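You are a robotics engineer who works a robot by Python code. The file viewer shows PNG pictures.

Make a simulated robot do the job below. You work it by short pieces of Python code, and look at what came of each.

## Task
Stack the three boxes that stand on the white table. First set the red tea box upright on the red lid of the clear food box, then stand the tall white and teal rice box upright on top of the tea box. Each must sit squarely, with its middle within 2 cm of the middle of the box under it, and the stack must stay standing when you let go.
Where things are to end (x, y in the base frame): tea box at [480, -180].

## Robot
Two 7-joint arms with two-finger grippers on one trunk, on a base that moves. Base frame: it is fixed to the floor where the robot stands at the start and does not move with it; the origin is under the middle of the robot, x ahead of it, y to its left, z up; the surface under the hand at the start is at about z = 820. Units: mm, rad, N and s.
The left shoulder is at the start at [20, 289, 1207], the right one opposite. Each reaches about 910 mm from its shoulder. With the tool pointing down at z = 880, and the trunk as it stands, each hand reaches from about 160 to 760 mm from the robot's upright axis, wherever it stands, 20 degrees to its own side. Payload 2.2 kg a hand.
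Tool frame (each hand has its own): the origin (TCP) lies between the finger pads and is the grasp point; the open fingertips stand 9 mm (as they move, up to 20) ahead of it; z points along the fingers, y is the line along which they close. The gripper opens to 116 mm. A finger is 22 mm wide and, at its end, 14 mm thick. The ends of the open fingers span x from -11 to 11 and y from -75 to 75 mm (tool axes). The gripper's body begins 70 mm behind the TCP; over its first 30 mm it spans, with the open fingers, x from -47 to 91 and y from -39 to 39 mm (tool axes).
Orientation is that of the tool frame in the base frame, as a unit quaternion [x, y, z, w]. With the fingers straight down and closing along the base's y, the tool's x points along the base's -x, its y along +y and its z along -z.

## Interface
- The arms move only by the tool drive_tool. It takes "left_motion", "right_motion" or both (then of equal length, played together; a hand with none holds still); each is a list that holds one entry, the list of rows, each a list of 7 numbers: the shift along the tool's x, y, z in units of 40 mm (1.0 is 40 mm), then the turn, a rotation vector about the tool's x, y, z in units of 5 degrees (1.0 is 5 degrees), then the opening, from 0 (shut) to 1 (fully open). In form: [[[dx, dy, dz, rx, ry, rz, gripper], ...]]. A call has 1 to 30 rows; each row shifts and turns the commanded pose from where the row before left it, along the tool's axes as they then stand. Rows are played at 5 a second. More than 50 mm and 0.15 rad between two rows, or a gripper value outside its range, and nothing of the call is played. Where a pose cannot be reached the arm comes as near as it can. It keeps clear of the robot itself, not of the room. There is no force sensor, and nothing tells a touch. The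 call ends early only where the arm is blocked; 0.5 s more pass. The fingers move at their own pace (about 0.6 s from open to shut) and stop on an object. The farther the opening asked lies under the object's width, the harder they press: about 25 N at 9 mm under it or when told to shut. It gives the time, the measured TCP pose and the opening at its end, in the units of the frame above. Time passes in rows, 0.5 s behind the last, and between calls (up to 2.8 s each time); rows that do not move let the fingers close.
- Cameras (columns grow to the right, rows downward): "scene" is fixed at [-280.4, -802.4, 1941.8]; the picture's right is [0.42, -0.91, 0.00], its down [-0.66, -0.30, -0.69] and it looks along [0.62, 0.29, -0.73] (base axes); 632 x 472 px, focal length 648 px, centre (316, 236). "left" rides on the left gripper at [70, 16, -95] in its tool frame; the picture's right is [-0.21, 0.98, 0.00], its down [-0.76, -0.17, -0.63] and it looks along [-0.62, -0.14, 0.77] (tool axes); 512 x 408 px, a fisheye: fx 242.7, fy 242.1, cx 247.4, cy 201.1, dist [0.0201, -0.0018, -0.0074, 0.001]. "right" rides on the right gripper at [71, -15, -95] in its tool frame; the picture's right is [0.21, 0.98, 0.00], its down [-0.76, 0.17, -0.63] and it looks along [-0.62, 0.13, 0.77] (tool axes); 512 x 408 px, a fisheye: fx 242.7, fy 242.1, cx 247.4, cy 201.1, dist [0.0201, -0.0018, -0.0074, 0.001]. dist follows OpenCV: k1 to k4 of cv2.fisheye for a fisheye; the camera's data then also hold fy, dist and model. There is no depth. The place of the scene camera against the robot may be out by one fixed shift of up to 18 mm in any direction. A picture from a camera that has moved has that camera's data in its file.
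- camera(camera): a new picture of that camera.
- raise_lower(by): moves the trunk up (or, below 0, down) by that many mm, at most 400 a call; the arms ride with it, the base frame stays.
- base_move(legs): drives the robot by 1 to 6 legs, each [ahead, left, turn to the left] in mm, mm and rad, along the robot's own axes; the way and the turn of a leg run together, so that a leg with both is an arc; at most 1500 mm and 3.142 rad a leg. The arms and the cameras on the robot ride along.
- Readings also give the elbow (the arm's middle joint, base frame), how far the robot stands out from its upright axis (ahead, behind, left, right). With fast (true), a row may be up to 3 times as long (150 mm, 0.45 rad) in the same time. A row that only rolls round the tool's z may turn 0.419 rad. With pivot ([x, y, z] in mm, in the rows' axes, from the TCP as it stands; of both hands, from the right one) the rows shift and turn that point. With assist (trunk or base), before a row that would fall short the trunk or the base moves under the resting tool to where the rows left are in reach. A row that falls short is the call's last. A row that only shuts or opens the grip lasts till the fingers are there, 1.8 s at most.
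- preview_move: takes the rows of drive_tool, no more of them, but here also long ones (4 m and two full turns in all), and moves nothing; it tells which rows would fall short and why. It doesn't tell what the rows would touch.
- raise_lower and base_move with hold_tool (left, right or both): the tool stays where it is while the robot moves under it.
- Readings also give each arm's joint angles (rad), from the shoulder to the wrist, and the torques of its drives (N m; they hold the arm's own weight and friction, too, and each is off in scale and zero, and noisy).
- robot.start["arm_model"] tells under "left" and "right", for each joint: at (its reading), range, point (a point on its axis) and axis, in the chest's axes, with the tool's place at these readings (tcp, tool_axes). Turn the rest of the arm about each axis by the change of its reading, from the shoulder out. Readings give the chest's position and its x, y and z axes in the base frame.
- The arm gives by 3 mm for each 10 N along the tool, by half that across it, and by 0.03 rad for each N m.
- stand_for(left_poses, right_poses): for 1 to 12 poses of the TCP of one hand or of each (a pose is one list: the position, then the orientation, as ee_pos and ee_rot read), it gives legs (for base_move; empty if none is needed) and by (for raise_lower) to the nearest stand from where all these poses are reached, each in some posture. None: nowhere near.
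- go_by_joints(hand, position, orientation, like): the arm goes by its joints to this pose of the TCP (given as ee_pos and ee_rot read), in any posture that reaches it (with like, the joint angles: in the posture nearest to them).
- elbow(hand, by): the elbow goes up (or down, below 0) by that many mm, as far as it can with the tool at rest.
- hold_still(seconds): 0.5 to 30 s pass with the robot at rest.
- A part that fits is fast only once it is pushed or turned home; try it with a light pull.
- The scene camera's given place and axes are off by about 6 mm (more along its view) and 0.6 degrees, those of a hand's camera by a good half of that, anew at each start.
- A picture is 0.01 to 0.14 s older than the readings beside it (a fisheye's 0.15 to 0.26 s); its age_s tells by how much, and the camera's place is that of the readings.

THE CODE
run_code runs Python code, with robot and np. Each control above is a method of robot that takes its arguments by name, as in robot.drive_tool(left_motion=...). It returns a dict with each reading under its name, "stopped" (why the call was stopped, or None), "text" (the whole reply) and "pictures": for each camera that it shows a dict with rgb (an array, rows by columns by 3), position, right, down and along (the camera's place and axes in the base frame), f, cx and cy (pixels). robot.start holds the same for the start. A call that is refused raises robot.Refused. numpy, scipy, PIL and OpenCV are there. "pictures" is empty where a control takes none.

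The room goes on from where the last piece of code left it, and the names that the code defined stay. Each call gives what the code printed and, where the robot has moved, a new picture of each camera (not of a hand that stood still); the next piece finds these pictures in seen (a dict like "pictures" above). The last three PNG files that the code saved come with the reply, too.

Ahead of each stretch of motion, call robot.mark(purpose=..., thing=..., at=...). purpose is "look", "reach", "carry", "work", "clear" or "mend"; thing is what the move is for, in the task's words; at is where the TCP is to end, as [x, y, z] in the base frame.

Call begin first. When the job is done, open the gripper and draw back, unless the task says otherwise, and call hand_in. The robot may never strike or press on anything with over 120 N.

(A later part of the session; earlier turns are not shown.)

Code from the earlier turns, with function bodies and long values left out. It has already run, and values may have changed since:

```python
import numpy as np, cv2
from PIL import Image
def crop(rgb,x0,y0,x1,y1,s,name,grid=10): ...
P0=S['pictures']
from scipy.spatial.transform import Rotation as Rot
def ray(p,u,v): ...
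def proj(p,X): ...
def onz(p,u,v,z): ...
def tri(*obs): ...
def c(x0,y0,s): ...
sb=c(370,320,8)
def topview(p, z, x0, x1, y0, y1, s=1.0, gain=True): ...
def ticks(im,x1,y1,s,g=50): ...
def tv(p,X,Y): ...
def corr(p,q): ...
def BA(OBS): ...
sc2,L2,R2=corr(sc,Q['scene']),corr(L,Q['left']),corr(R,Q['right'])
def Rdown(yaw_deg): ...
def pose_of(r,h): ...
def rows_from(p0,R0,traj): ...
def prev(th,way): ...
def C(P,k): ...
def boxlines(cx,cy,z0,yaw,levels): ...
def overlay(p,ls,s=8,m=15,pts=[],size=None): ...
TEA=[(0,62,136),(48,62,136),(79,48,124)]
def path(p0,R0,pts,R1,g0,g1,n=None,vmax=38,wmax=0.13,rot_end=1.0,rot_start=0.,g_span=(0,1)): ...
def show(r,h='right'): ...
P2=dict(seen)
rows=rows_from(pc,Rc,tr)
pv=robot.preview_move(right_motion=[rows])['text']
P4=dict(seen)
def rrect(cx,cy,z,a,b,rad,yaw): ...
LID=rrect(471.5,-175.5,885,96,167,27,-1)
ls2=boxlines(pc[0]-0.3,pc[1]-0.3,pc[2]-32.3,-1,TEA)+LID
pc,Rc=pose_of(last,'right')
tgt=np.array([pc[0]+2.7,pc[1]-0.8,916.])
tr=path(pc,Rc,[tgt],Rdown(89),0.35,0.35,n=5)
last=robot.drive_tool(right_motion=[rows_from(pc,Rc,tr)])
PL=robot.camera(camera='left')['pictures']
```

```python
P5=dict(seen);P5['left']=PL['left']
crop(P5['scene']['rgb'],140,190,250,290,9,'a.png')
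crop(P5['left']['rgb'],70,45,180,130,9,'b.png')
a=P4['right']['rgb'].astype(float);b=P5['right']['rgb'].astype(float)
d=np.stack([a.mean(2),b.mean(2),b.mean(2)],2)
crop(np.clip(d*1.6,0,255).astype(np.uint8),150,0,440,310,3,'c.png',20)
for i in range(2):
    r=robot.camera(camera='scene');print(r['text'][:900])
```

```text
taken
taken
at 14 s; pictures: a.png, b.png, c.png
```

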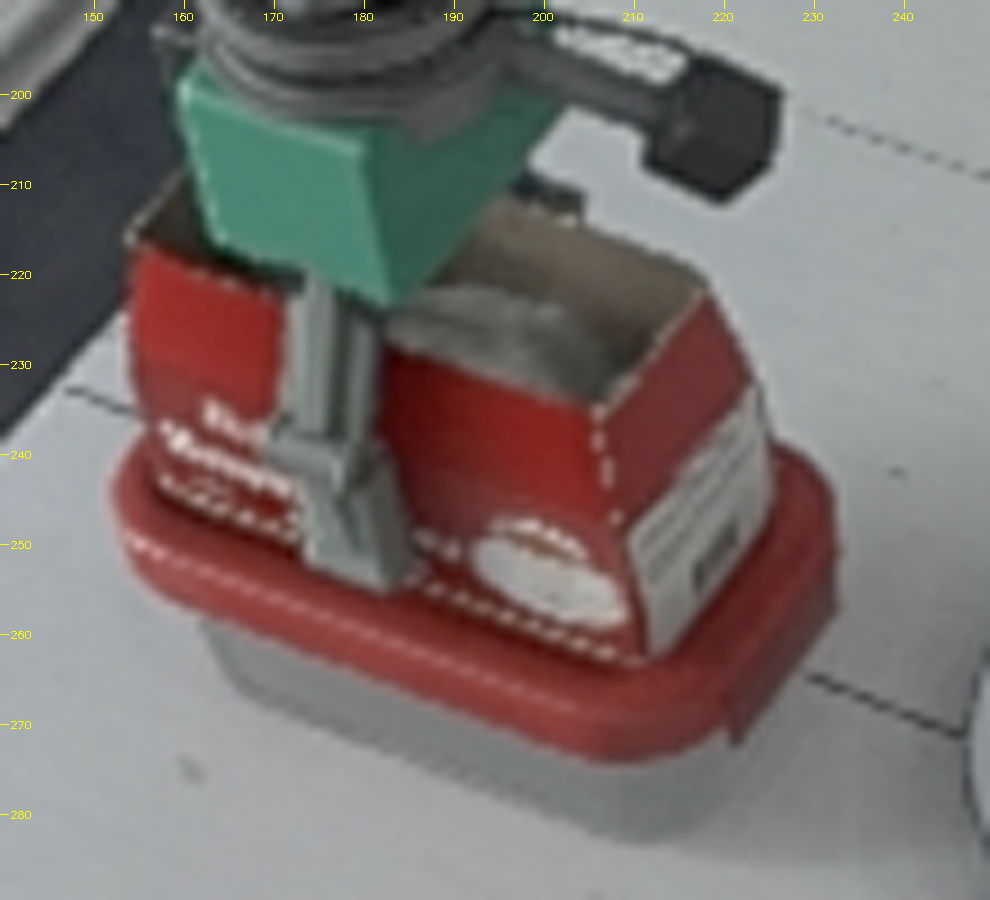

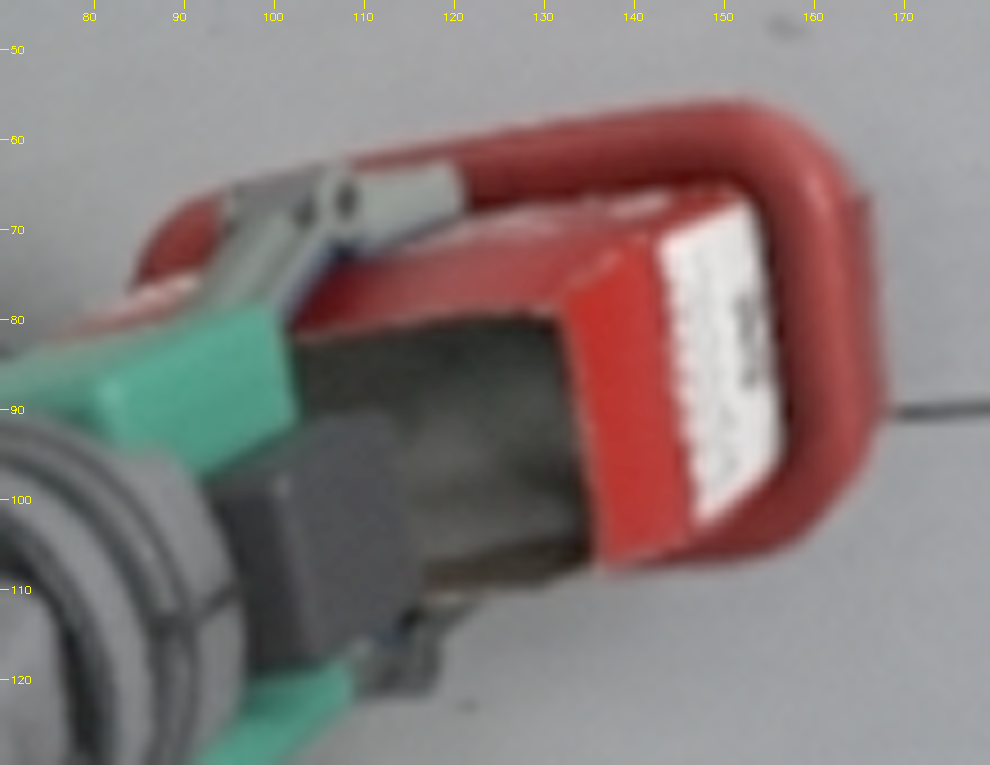

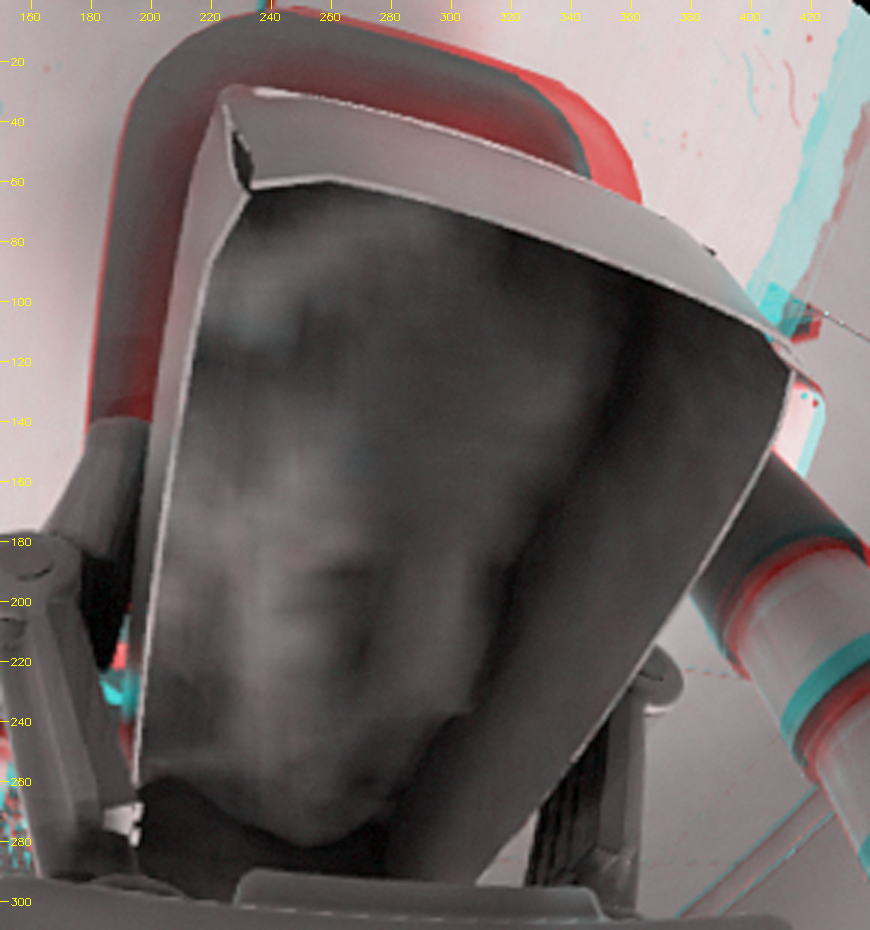

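```python
pc,Rc=pose_of(last,'right')
tr=[(pc,Rc,0.78),(pc,Rc,0.78)]+path(pc,Rc,[pc+[0,0,60],pc+[-2,-12,110]],Rdown(89),0.78,0.78,n=6)
robot.mark(purpose='clear',thing='red tea box',at=list(tr[-1][0]))
last=robot.drive_tool(right_motion=[rows_from(pc,Rc,tr)]);show(last)
PL=robot.camera(camera='left')['pictures']
```

```text
t 17.5 stopped None pos [ 471.5 -190.4 1025.8] yaw,pitch,roll [88.87, 0.16, 0.33] w 88.8 elbow [255.8, -126.1, 1491.0]
q [2.609, -0.325, -0.216, 2.122, -2.452, 0.644, 1.199] tau [15.53, 3.91, -3.96, -4.6, -0.03, 0.1, 0.02] chest [3.6, -0.8, 1206.4]
at 18 s; pictures: scene, right
```

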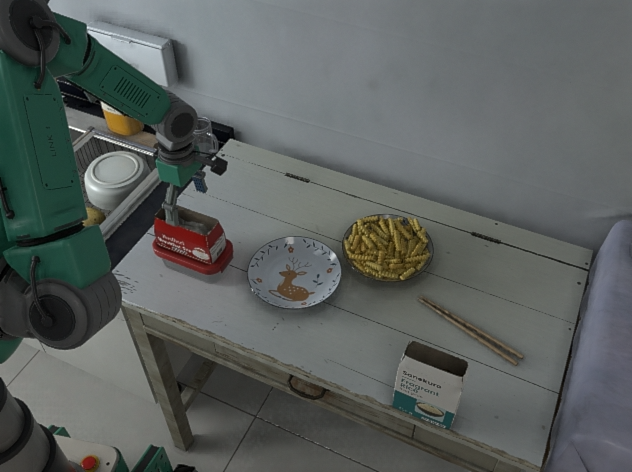

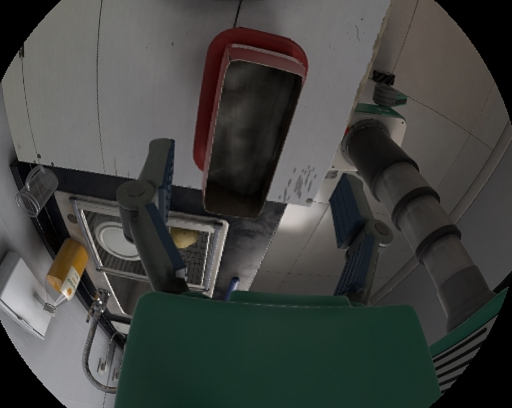

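```python
P6=dict(seen);P6['left']=PL['left']
def crop2(rgb,x0,y0,x1,y1,s,name,grid=10):
    crop(np.clip((rgb/255.)**0.75*255*1.1,0,255).astype(np.uint8),x0,y0,x1,y1,s,name,grid)
crop2(P6['right']['rgb'],185,20,320,225,5,'a.png')
crop2(P5['right']['rgb'],170,0,430,310,3.5,'b.png',20)
crop(P6['scene']['rgb'],140,190,250,290,9,'c.png')
```

```text
at 18 s; pictures: a.png, b.png, c.png
```

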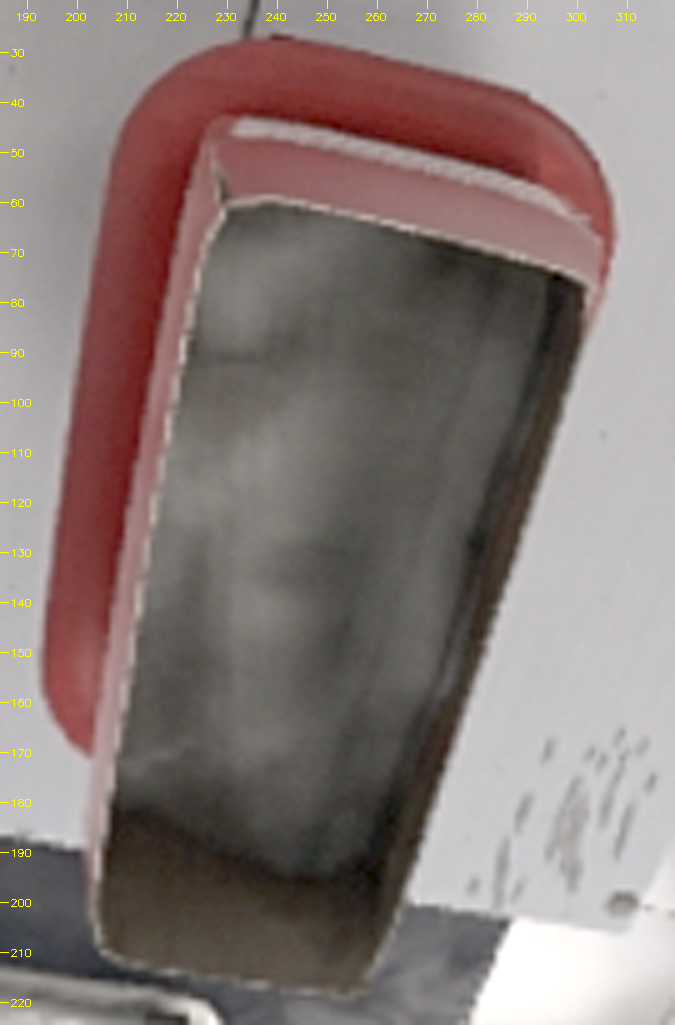

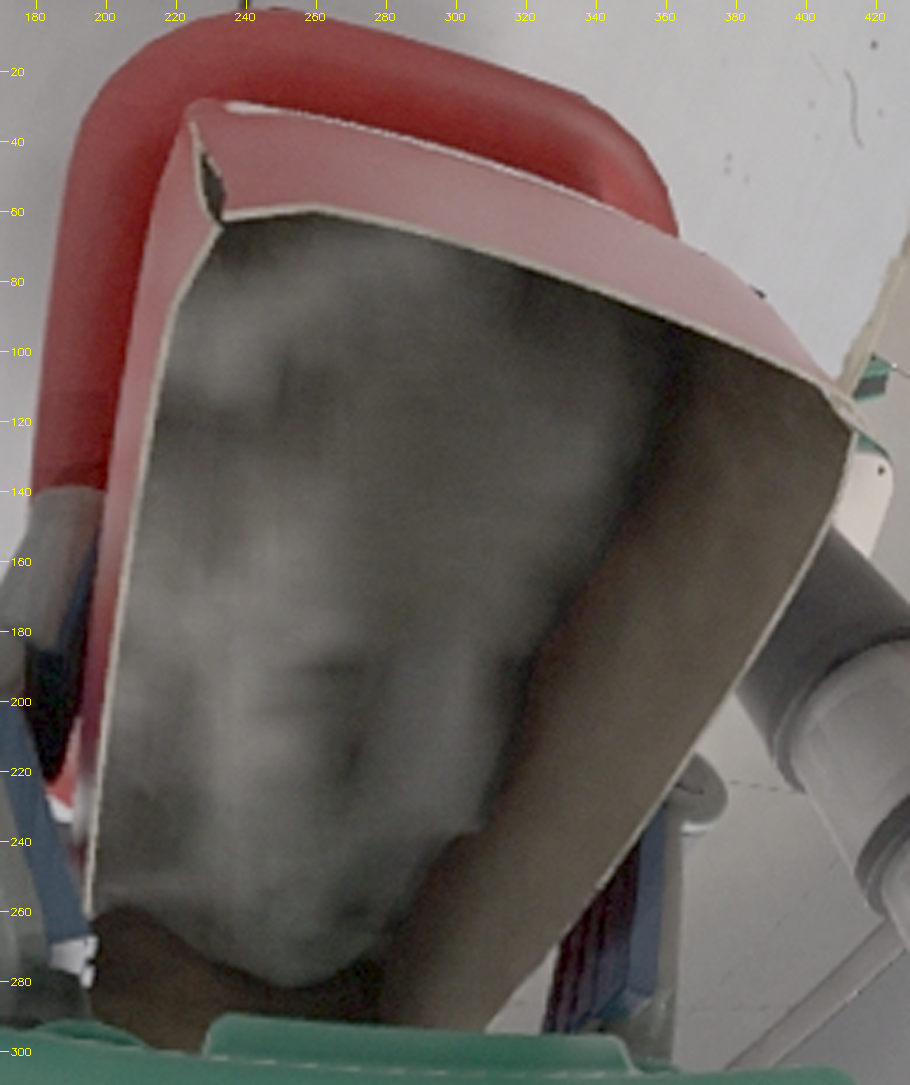

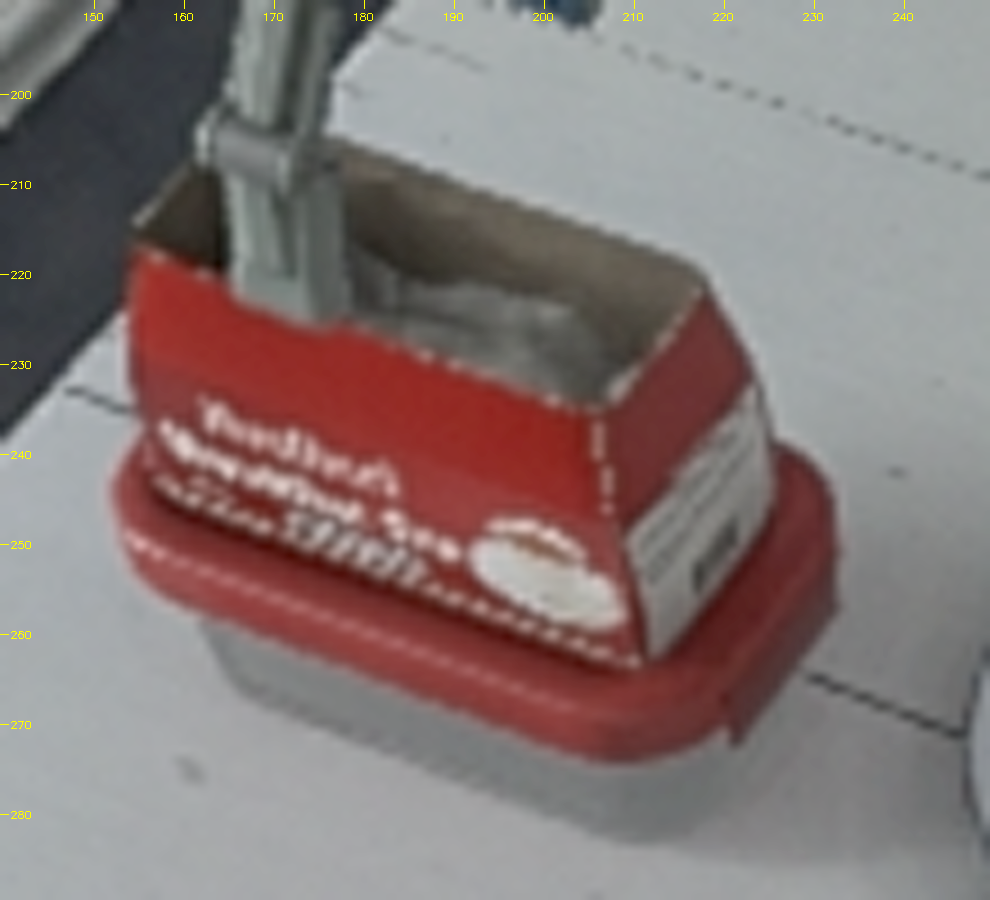

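```python
a6=c(185,20,5);b5=c(170,0,3.5);s6=c(140,190,9)
R6,R5,S6,L6=C(P6,'right'),C(P5,'right'),C(P6,'scene'),C(P6,'left')
for n,(u,v) in dict(cornerBR=((226,209),(221,223)),kinkE=((266,198),(316,209)),kinkB=((208,245),(177,301)),kinkE2=((570,272),(815,385)),cornerFR=((592,292),(855,430)),shoulder=((212,125),(192,108))).items():
    print(n,tri((R6,*a6(*u)),(R5,*b5(*v))))
print('with scene',tri((R6,*a6(226,209)),(S6,*s6(706,282))),tri((R6,*a6(592,292)),(S6,*s6(602,408))),tri((R6,*a6(366,993)),(S6,*s6(133,235))))
for z in (967,970):
    print(z,[onz(R6,*a6(*u),z) for u in [(226,209),(592,292),(366,993),(97,948),(146,570),(490,640),(420,231),(230,980)]])
Image.fromarray(np.vstack([ticks(topview(p,968,420,525,-265,-90,4),525,-90,4,10) for p in (R6,S6,L6)])).save('a.png')
pc,Rc=pose_of(last,'right')
tr=path(pc,Rc,[[430,-420,1065],[360,-680,1060],[344,-744,1025]],Rdown(90),0.78,0.72,vmax=44)
rows=rows_from(pc,Rc,tr);print(len(rows))
print(robot.preview_move(right_motion=[rows+rows_from(tr[-1][0],tr[-1][1],[(p,Rdown(90),.3) for p in ([344,-744,940],[344,-744,1000],[400,-550,1090],[460,-300,1125],[472,-176,1110],[472,-176,1085],[472,-176,1190])])])['text'])
```

```text
cornerBR (array([ 482. , -286. , 1303.5]), [array([ 81.7, 640.2]), array([ 69.4, 652.7])])
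kinkE (array([ 489.7, -248. , 1006.3]), [array([0.3, 2.1]), array([ -2.7, -23.4])])
kinkB (array([ 495. , -236.1,  963.8]), [array([2.1, 0.9]), array([-6.3, -2.7])])
kinkE2 (array([ 451.1, -242.7,  966.4]), [array([-0.2,  0.8]), array([ 0.6, -1.9])])
cornerFR (array([ 448.3, -241.3,  969.1]), [array([-0.2,  0.7]), array([ 0.7, -1.9])])
shoulder (array([ 502.4, -247.2,  884.3]), [array([ 1.2, -0.2]), array([-2.1,  0.4])])
with scene (array([ 493.7, -239.7,  966. ]), [array([1.4, 3.6]), array([ 1.2, -0. ])]) (array([ 447.3, -239.8,  968.8]), [array([0.6, 3.2]), array([1.1, 0.2])]) (array([ 449.5, -113.3,  967.1]), [array([-0.7,  2.4]), array([0.7, 0.9])])
967 [array([ 494.9, -242.1,  967. ]), array([ 447.7, -241.5,  967. ]), array([ 449.5, -116.3,  967. ]), array([ 498., -118.,  967.]), array([ 497.7, -190.4,  967. ]), array([ 447.3, -188.9,  967. ]), array([ 471. , -243.9,  967. ]), array([ 473.9, -114.9,  967. ])]
970 [array([ 494.8, -242.5,  970. ]), array([ 448.5, -241.9,  970. ]), array([ 450.2, -119.1,  970. ]), array([ 497.9, -120.7,  970. ]), array([ 497.5, -191.8,  970. ]), array([ 448.1, -190.3,  970. ]), array([ 471.3, -244.3,  970. ]), array([ 474.2, -117.7,  970. ])]
19
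every row is in reach
at 18 s; pictures: scene, a.png
```

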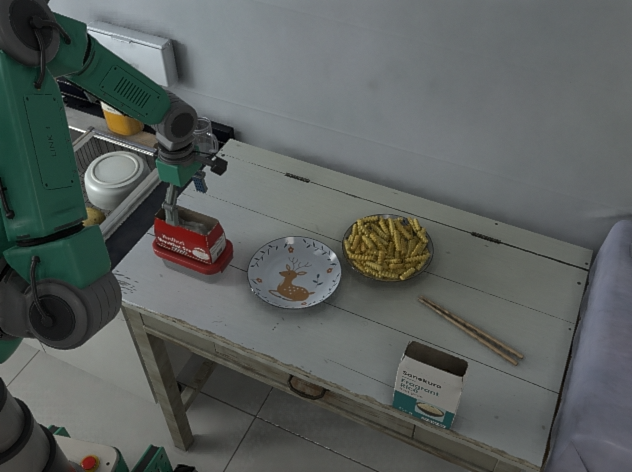

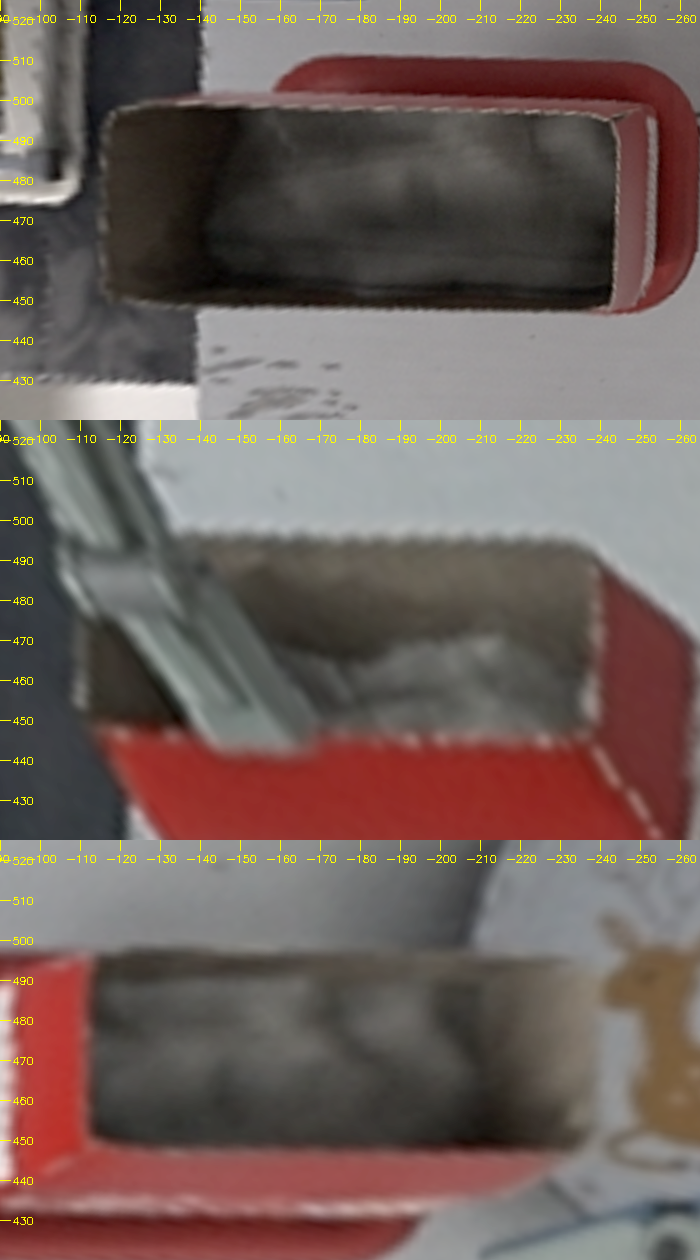

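```python
robot.mark(purpose='reach',thing='white and teal rice box',at=[344,-744,942])
last=robot.drive_tool(right_motion=[rows]);show(last)
```

```text
t 22.2 stopped None pos [ 346.4 -744.9 1020.9] yaw,pitch,roll [89.92, -0.16, 0.49] w 82.9 elbow [313.8, -461.7, 1419.6]
q [2.463, 0.6, -1.293, 1.604, -2.473, 0.911, 0.03] tau [9.16, -13.24, -5.31, -5.22, -0.08, 0.07, -0.05] chest [5.2, -5.0, 1204.5]
at 22 s; pictures: scene, right
```

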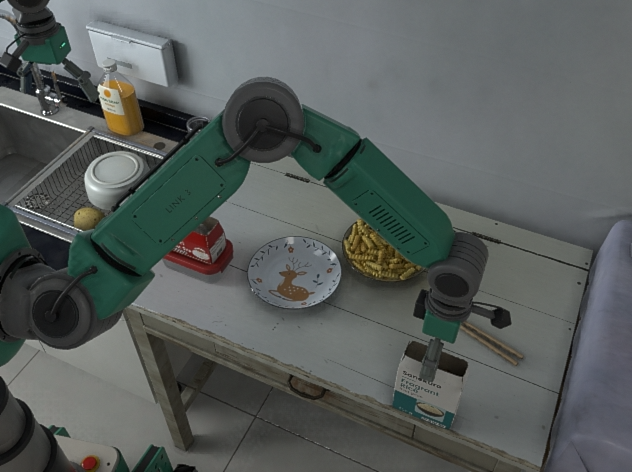

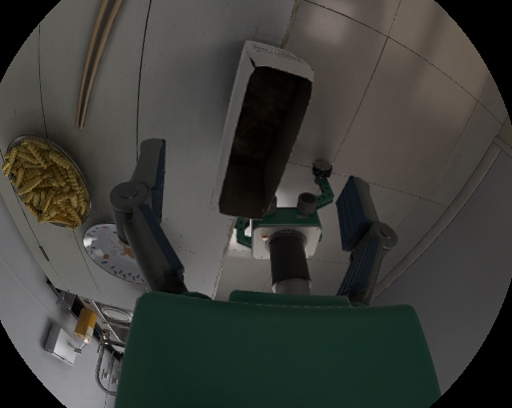

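```python
P7=dict(seen);R7=C(P7,'right');S7=C(P7,'scene')
RICE=[(0,42,111),(145,42,111),(168,33,100)]
ls3=boxlines(344,-744,820,0,RICE)
Image.fromarray(overlay(R7,ls3,size=1000,m=25)).save('a.png')
crop2(P7['right']['rgb'],110,20,410,300,3.5,'b.png',20)
Image.fromarray(np.vstack([ticks(topview(p,988,300,390,-825,-665,5),390,-665,5,10) for p in (R7,sc2)])).save('c.png')
```

```text
crop 184 18 4.444
at 22 s; pictures: a.png, b.png, c.png
```

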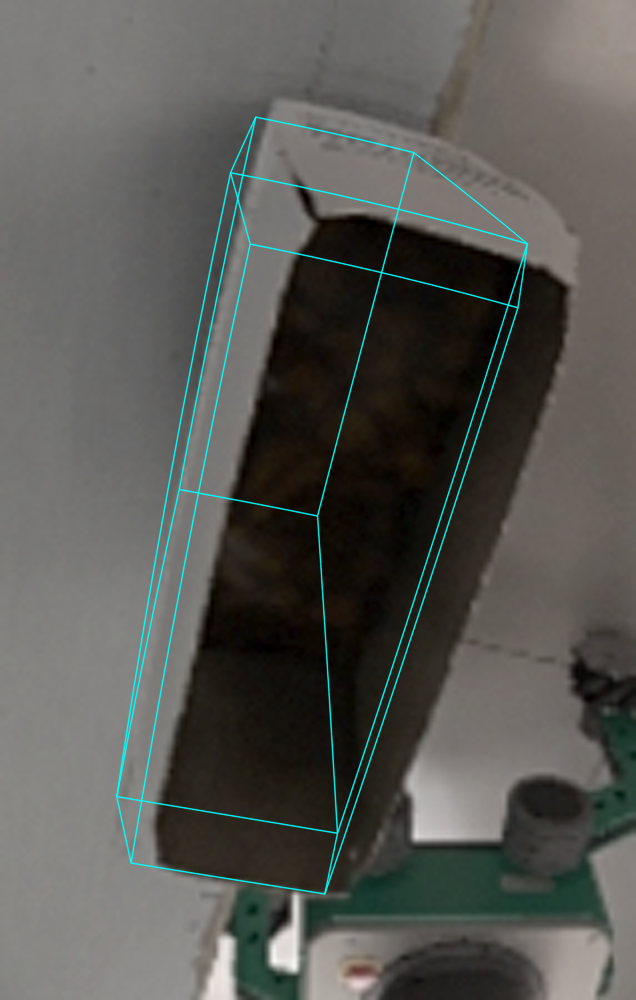

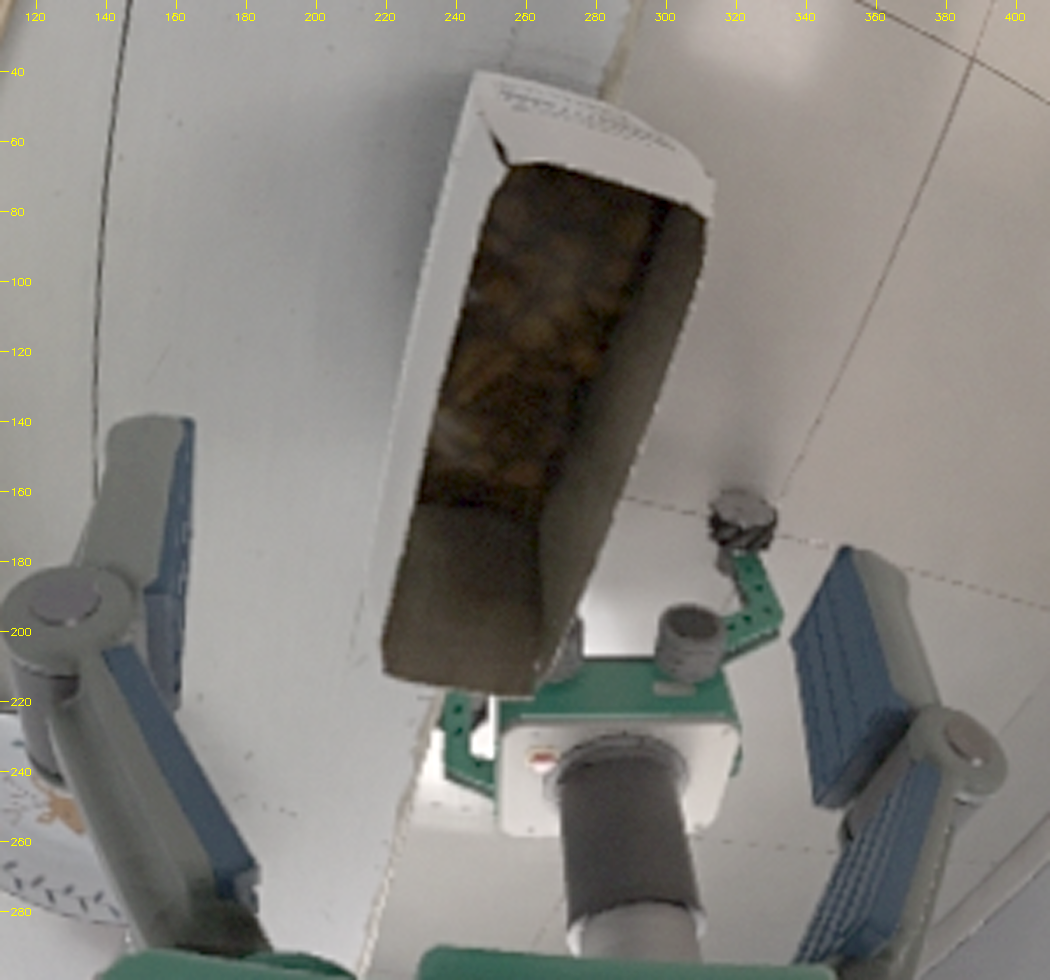

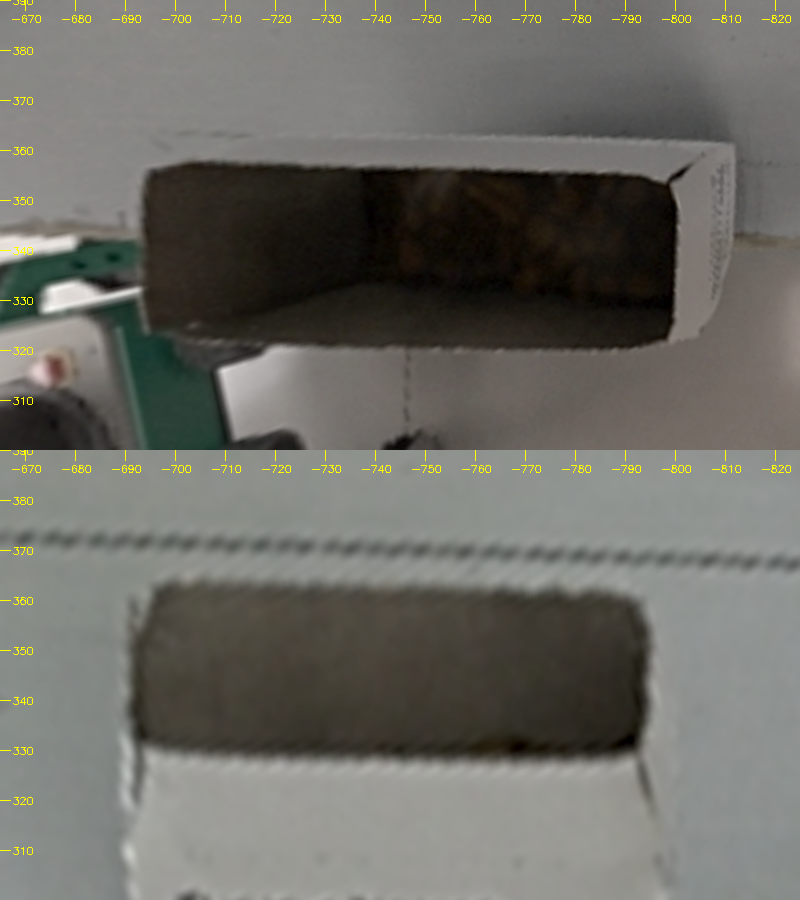

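```python
pc,Rc=pose_of(last,'right')
b7=c(110,20,3.5)
for nm,cam in (('corr',R7),('raw',P7['right'])):
    out=[]
    for uv in (b7(192,419),b7(838,547)):
        o,d=ray(cam,*uv);o=Rc.inv().apply(o-pc);d=Rc.inv().apply(d)
        out.append(o+d*(11-o[0])/d[0])
    print(nm,o,out)
print(tri((R7,*b7(510,165)),(sc2,*sb(783,343))),tri((R7,*b7(707,216)),(sc2,*sb(742,453))),tri((R7,*b7(534,695)),(sc2,*sb(280,276))),tri((R7,*b7(384,672)),(sc2,*sb(345,168))))
print([onz(R7,*b7(*a),820) for a in [(476,70),(600,98)]])
Image.fromarray(ticks(topview(R7,820,280,680,-1000,-500,2),680,-500,2,20)).save('a.png')
```

```text
corr [ 71.  -15.5 -98.5] [array([ 11. , -46.6,  15.9]), array([11. , 60.1, 15.2])]
raw [ 70.1 -13.8 -94.5] [array([ 11. , -45.4,  19.8]), array([11. , 61.2, 20. ])]
(array([ 354.2, -796.5,  994. ]), [array([-2.4,  5.6]), array([1.7, 1. ])]) (array([ 324.9, -796.2,  995.2]), [array([-2.8,  6.2]), array([2. , 1.1])]) (array([ 326.2, -695.5,  992.1]), [array([-3.2,  3.1]), array([0.8, 1.9])]) (array([ 357.3, -698.4,  993.6]), [array([-2. ,  1.7]), array([0.3, 1.1])])
[array([ 361. , -805.6,  820. ]), array([ 319.3, -805.9,  820. ])]
at 22 s; pictures: a.png
```

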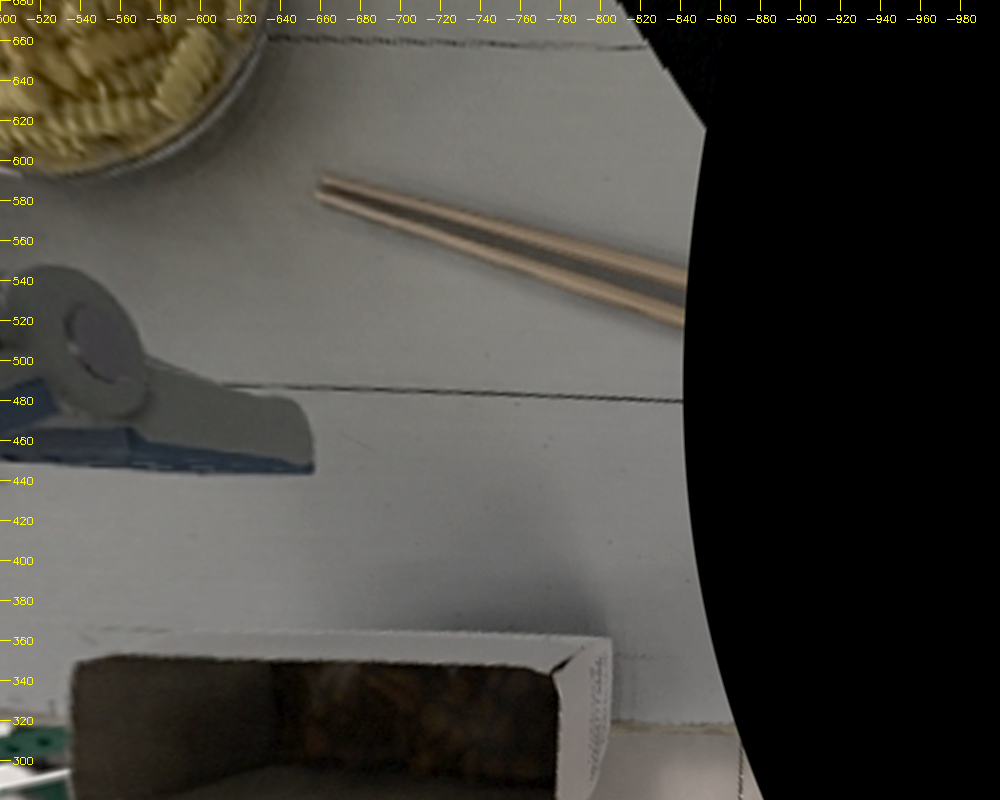

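```python
P7b=robot.camera(camera='right')['pictures']
ims=[]
for P in (P0,P2,P6,P7,P7b):
    crop2(P['right']['rgb'],100,130,410,215,3,'t.png',20);ims.append(np.array(Image.open('t.png')))
import os;os.remove('t.png')
Image.fromarray(np.vstack(ims)).save('a.png')
for P,w in ((P0,114.5),(P2,96.4),(P6,88.8),(P7,82.9)):
    pass
for w,z in ((114.5,9),(96.4,13),(88.8,14),(82.9,15)):
    print(w,proj(R7,pc+Rc.apply([[11,-w/2,z],[11,w/2,z],[-11,w/2,z]])).tolist())
```

```text
114.5 [[141.23728561401728, 142.23426011189903], [348.3231260501353, 180.84382178765912], [332.78204820418705, 209.16300761342032]]
96.4 [[159.96236640036778, 141.1502161346291], [332.847861226372, 173.78292647026854], [318.47729474851553, 202.67458273036448]]
88.8 [[167.379937701589, 141.33180145076977], [326.58305859875605, 171.48626046312543], [312.6447677197322, 200.64697697326596]]
82.9 [[173.2368709570252, 141.31162348182053], [321.56839662829657, 169.49277051864797], [308.0062739660205, 198.83691292795308]]
at 22 s; pictures: a.png
```

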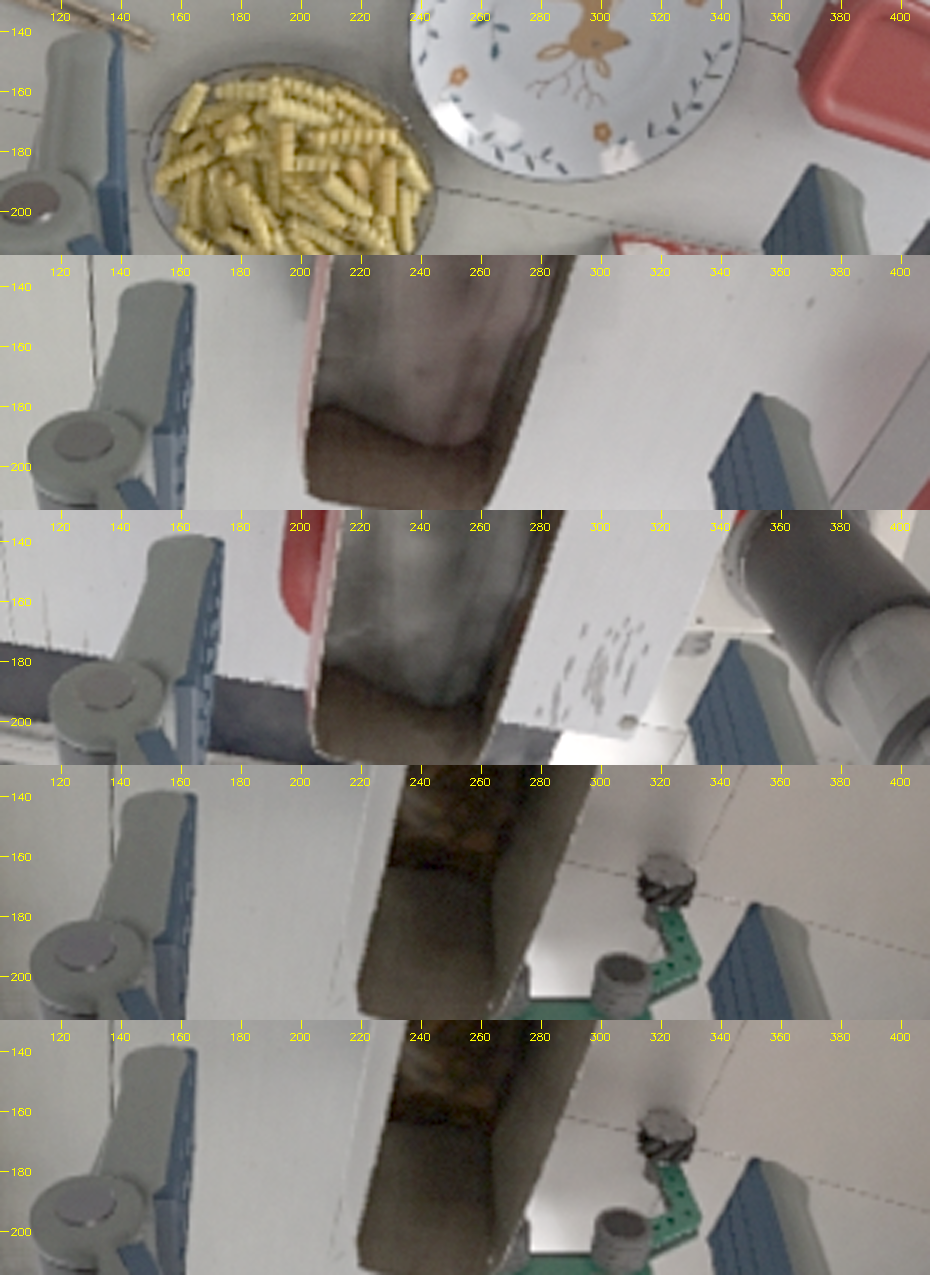

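```python
pc,Rc=pose_of(last,'right')
g=rows[-1][6]
tr=path(pc,Rc,[[344,-745,945]],Rdown(89),g,g,n=5)
tr+=[(tr[-1][0],tr[-1][1],g),(tr[-1][0],tr[-1][1],0.15),(tr[-1][0],tr[-1][1],0.15)]
robot.mark(purpose='reach',thing='white and teal rice box',at=[344,-745,945])
last=robot.drive_tool(right_motion=[rows_from(pc,Rc,tr)]);show(last)
```

```text
t 24.9 stopped None pos [ 343.6 -744.9  946. ] yaw,pitch,roll [89.03, 0.0, -0.16] w 46.0 elbow [320.9, -488.7, 1384.5]
q [2.379, 0.71, -1.176, 1.609, -2.416, 0.759, 0.003] tau [8.76, -12.19, -5.74, -4.61, -0.25, -0.14, 0.03] chest [5.3, -4.7, 1204.9]
at 25 s; pictures: scene, right
```

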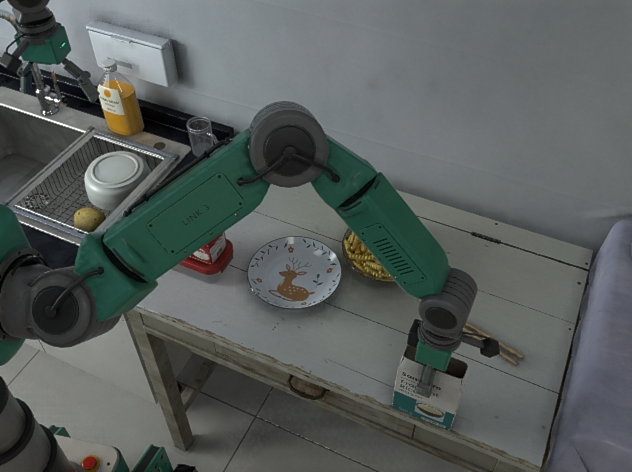

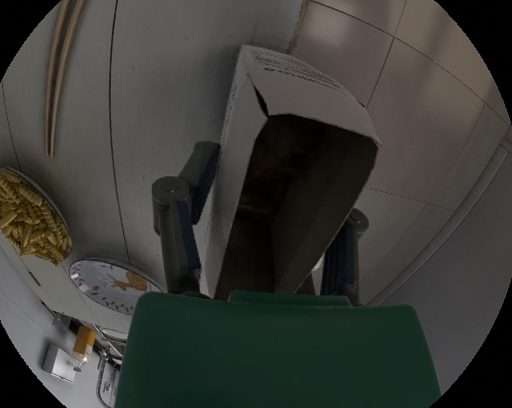

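```python
P8=dict(seen);G_rice=pose_of(last,'right')
pc,Rc=G_rice
RICE=[(0,42,111),(148,44,111),(173,33,101)]
ls3=boxlines(344,-744,820,-1,RICE)
Image.fromarray(np.hstack([cv2.resize(overlay(C(P,'scene'),ls3,size=800,m=15),(700,800)) for P in (P6,P8)])).save('a.png')
for yaw in (179,89):
    tr=path(pc,Rc,[[346,-738,995],[375,-630,1085],[440,-390,1135],[468,-225,1135],[472,-177,1116]],Rdown(yaw),0.15,0.15,vmax=36,rot_start=0.2,rot_end=0.95)
    rows=rows_from(pc,Rc,tr);print(len(rows))
    print(robot.preview_move(right_motion=[rows+rows_from(tr[-1][0],tr[-1][1],[(p,Rdown(yaw),.3) for p in ([472,-177,1090],[472,-177,1190])])])['text'])
print(np.array([a[0] for a in tr]))
```

```text
crop 376 323 6.612
crop 376 323 6.612
27
every row is in reach
27
right hand would fall short: row 19 (row 19: the arm would meet the robot's body; short by 12.0 mm and 0.0 rad; another posture of the arm reaches the last pose; with assist the robot looks for a place from which the rows are in reach)
[[ 343.7 -744.8  948.5]
 [ 343.9 -744.3  956. ]
 [ 344.3 -743.3  968.4]
 [ 345.2 -740.7  985.1]
 [ 347.1 -734.  1005. ]
 [ 350.9 -720.2 1026.5]
 [ 356.9 -697.6 1048. ]
 [ 364.4 -669.  1066.5]
 [ 372.9 -637.8 1081.7]
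 [ 381.6 -606.4 1094. ]
 [ 390.4 -575.3 1103.9]
 [ 399.2 -544.5 1111.8]
 [ 407.9 -513.8 1118. ]
 [ 416.5 -483.  1123.1]
 [ 424.8 -452.  1127.4]
 [ 432.7 -420.6 1131.2]
 [ 440.3 -388.7 1135.2]
 [ 447.3 -356.2 1139.2]
 [ 453.7 -323.4 1142.4]
 [ 459.3 -290.6 1143.7]
 [ 463.9 -259.5 1141.9]
 [ 467.1 -233.7 1137.3]
 [ 469.1 -213.  1131.1]
 [ 470.5 -197.2 1124.8]
 [ 471.3 -185.9 1120. ]
 [ 471.8 -179.2 1117. ]
 [ 472.  -177.  1116. ]]
at 25 s; pictures: scene, a.png
```

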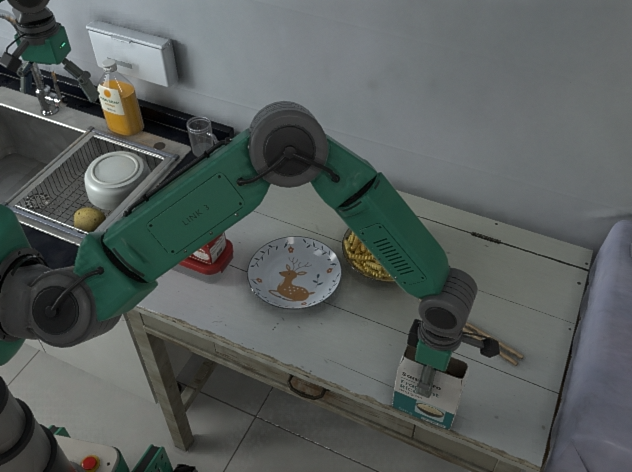

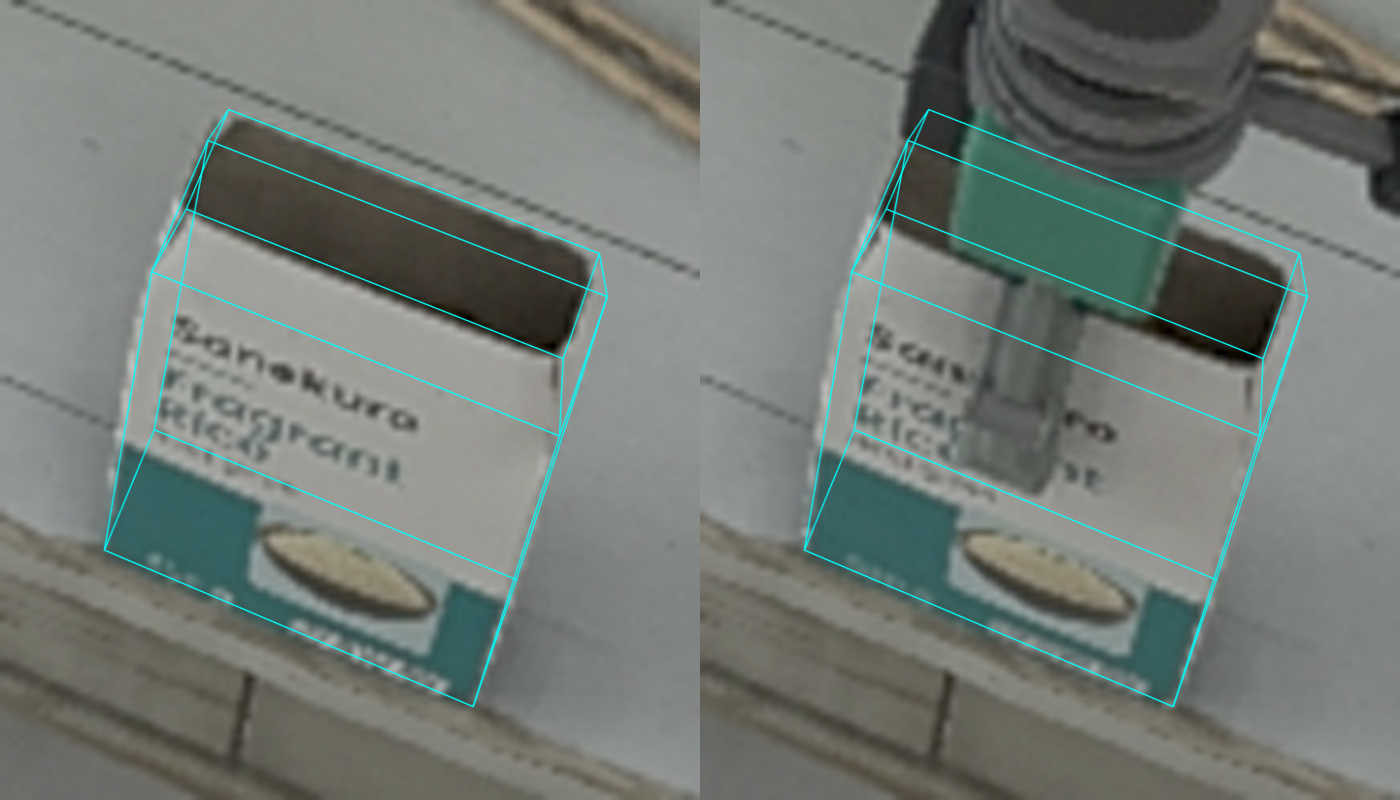

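```python
tr=path(pc,Rc,[[347,-738,992],[395,-630,1072],[480,-390,1120],[482,-230,1126],[472,-177,1114]],Rdown(179),0.15,0.15,vmax=36,rot_start=0.18,rot_end=0.92)
rows=rows_from(pc,Rc,tr);print(len(rows))
pv=robot.preview_move(right_motion=[rows+rows_from(tr[-1][0],tr[-1][1],[(p,Rdown(179),.3) for p in ([472,-177,1090],[472,-177,1190])])])['text'];print(pv)
if 'every row' in pv:
    robot.mark(purpose='carry',thing='white and teal rice box',at=[472,-177,1094])
    last=robot.drive_tool(right_motion=[rows]);show(last)
    PL=robot.camera(camera='left')['pictures']
    crop(PL['left']['rgb'],0,20,200,190,5,'a.png')
```

```text
28
every row is in reach
t 30.8 stopped None pos [ 471.8 -177.2 1113.4] yaw,pitch,roll [178.85, 0.12, -0.34] w 15.9 elbow [198.6, -137.7, 1523.3]
q [2.805, -0.333, -0.188, 2.056, -2.644, 0.859, -0.178] tau [13.44, 4.26, -3.72, -5.93, -0.02, 0.07, -0.03] chest [4.0, -1.0, 1204.5]
at 31 s; pictures: scene, right, a.png
```

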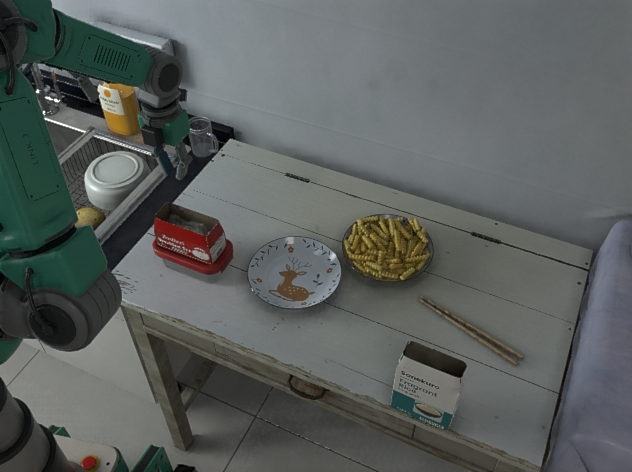

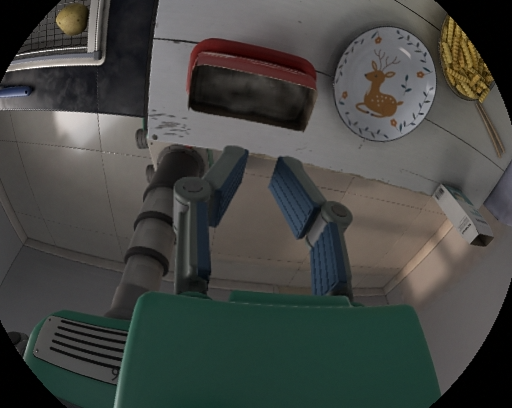

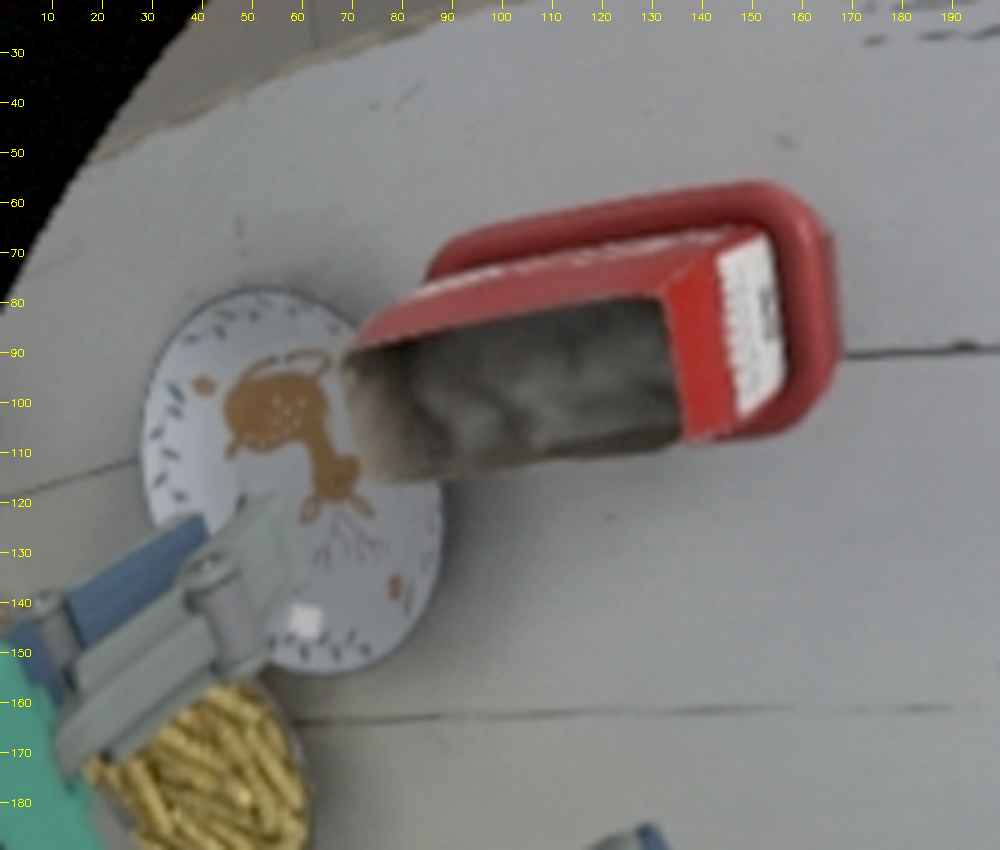

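```python
P9=dict(seen)
Image.fromarray(np.hstack([cv2.resize(overlay(C(P,'scene'),ls3,size=800,m=15),(600,686)) for P in (P6,P8,P9)])).save('a.png')
crop2(P8['right']['rgb'],130,30,400,310,3.6,'b.png',20)
crop2(P9['right']['rgb'],415,165,510,265,9,'c.png',10)
print(last['text'])
```

```text
crop 376 323 6.612
crop 376 323 6.612
crop 376 323 6.612
t: 30.8
left_ee_pos: [470.5, 55.5, 1217.4]
left_ee_rot: [-0.11, 0.994, 0.0, -0.001]
left_width: 114.6
left_joint angles: [2.543, -0.206, 0.777, 1.264, -0.29, -1.314, 0.834]
left_joint torques: [18.33, 9.04, 2.58, -7.51, -0.11, -0.17, -0.3]
left_elbow: [188.1, 240.0, 1483.7]
right_ee_pos: [471.8, -177.2, 1113.4]
right_ee_rot: [1.0, -0.01, -0.001, 0.003]
right_width: 15.9
right_joint angles: [2.805, -0.333, -0.188, 2.056, -2.644, 0.859, -0.178]
right_joint torques: [13.44, 4.26, -3.72, -5.93, -0.02, 0.07, -0.03]
right_elbow: [198.6, -137.7, 1523.3]
right joints allow a turn about the tool's z of: [0.0, -2.967]
trunk travel left (down, up): [-350.0, 140.0]
robot x, y, heading: [1.3, 1.4, 0.216]
stands out: [527.0, 313.0, 355.0, 363.0]
chest position: [4.0, -1.0, 1204.5]
chest axes: [[0.9761, 0.2175, -0.0036], [-0.2175, 0.9761, 0.0009], [0.0037, -0.0001, 1.0]]
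at 31 s; pictures: a.png, b.png, c.png
```

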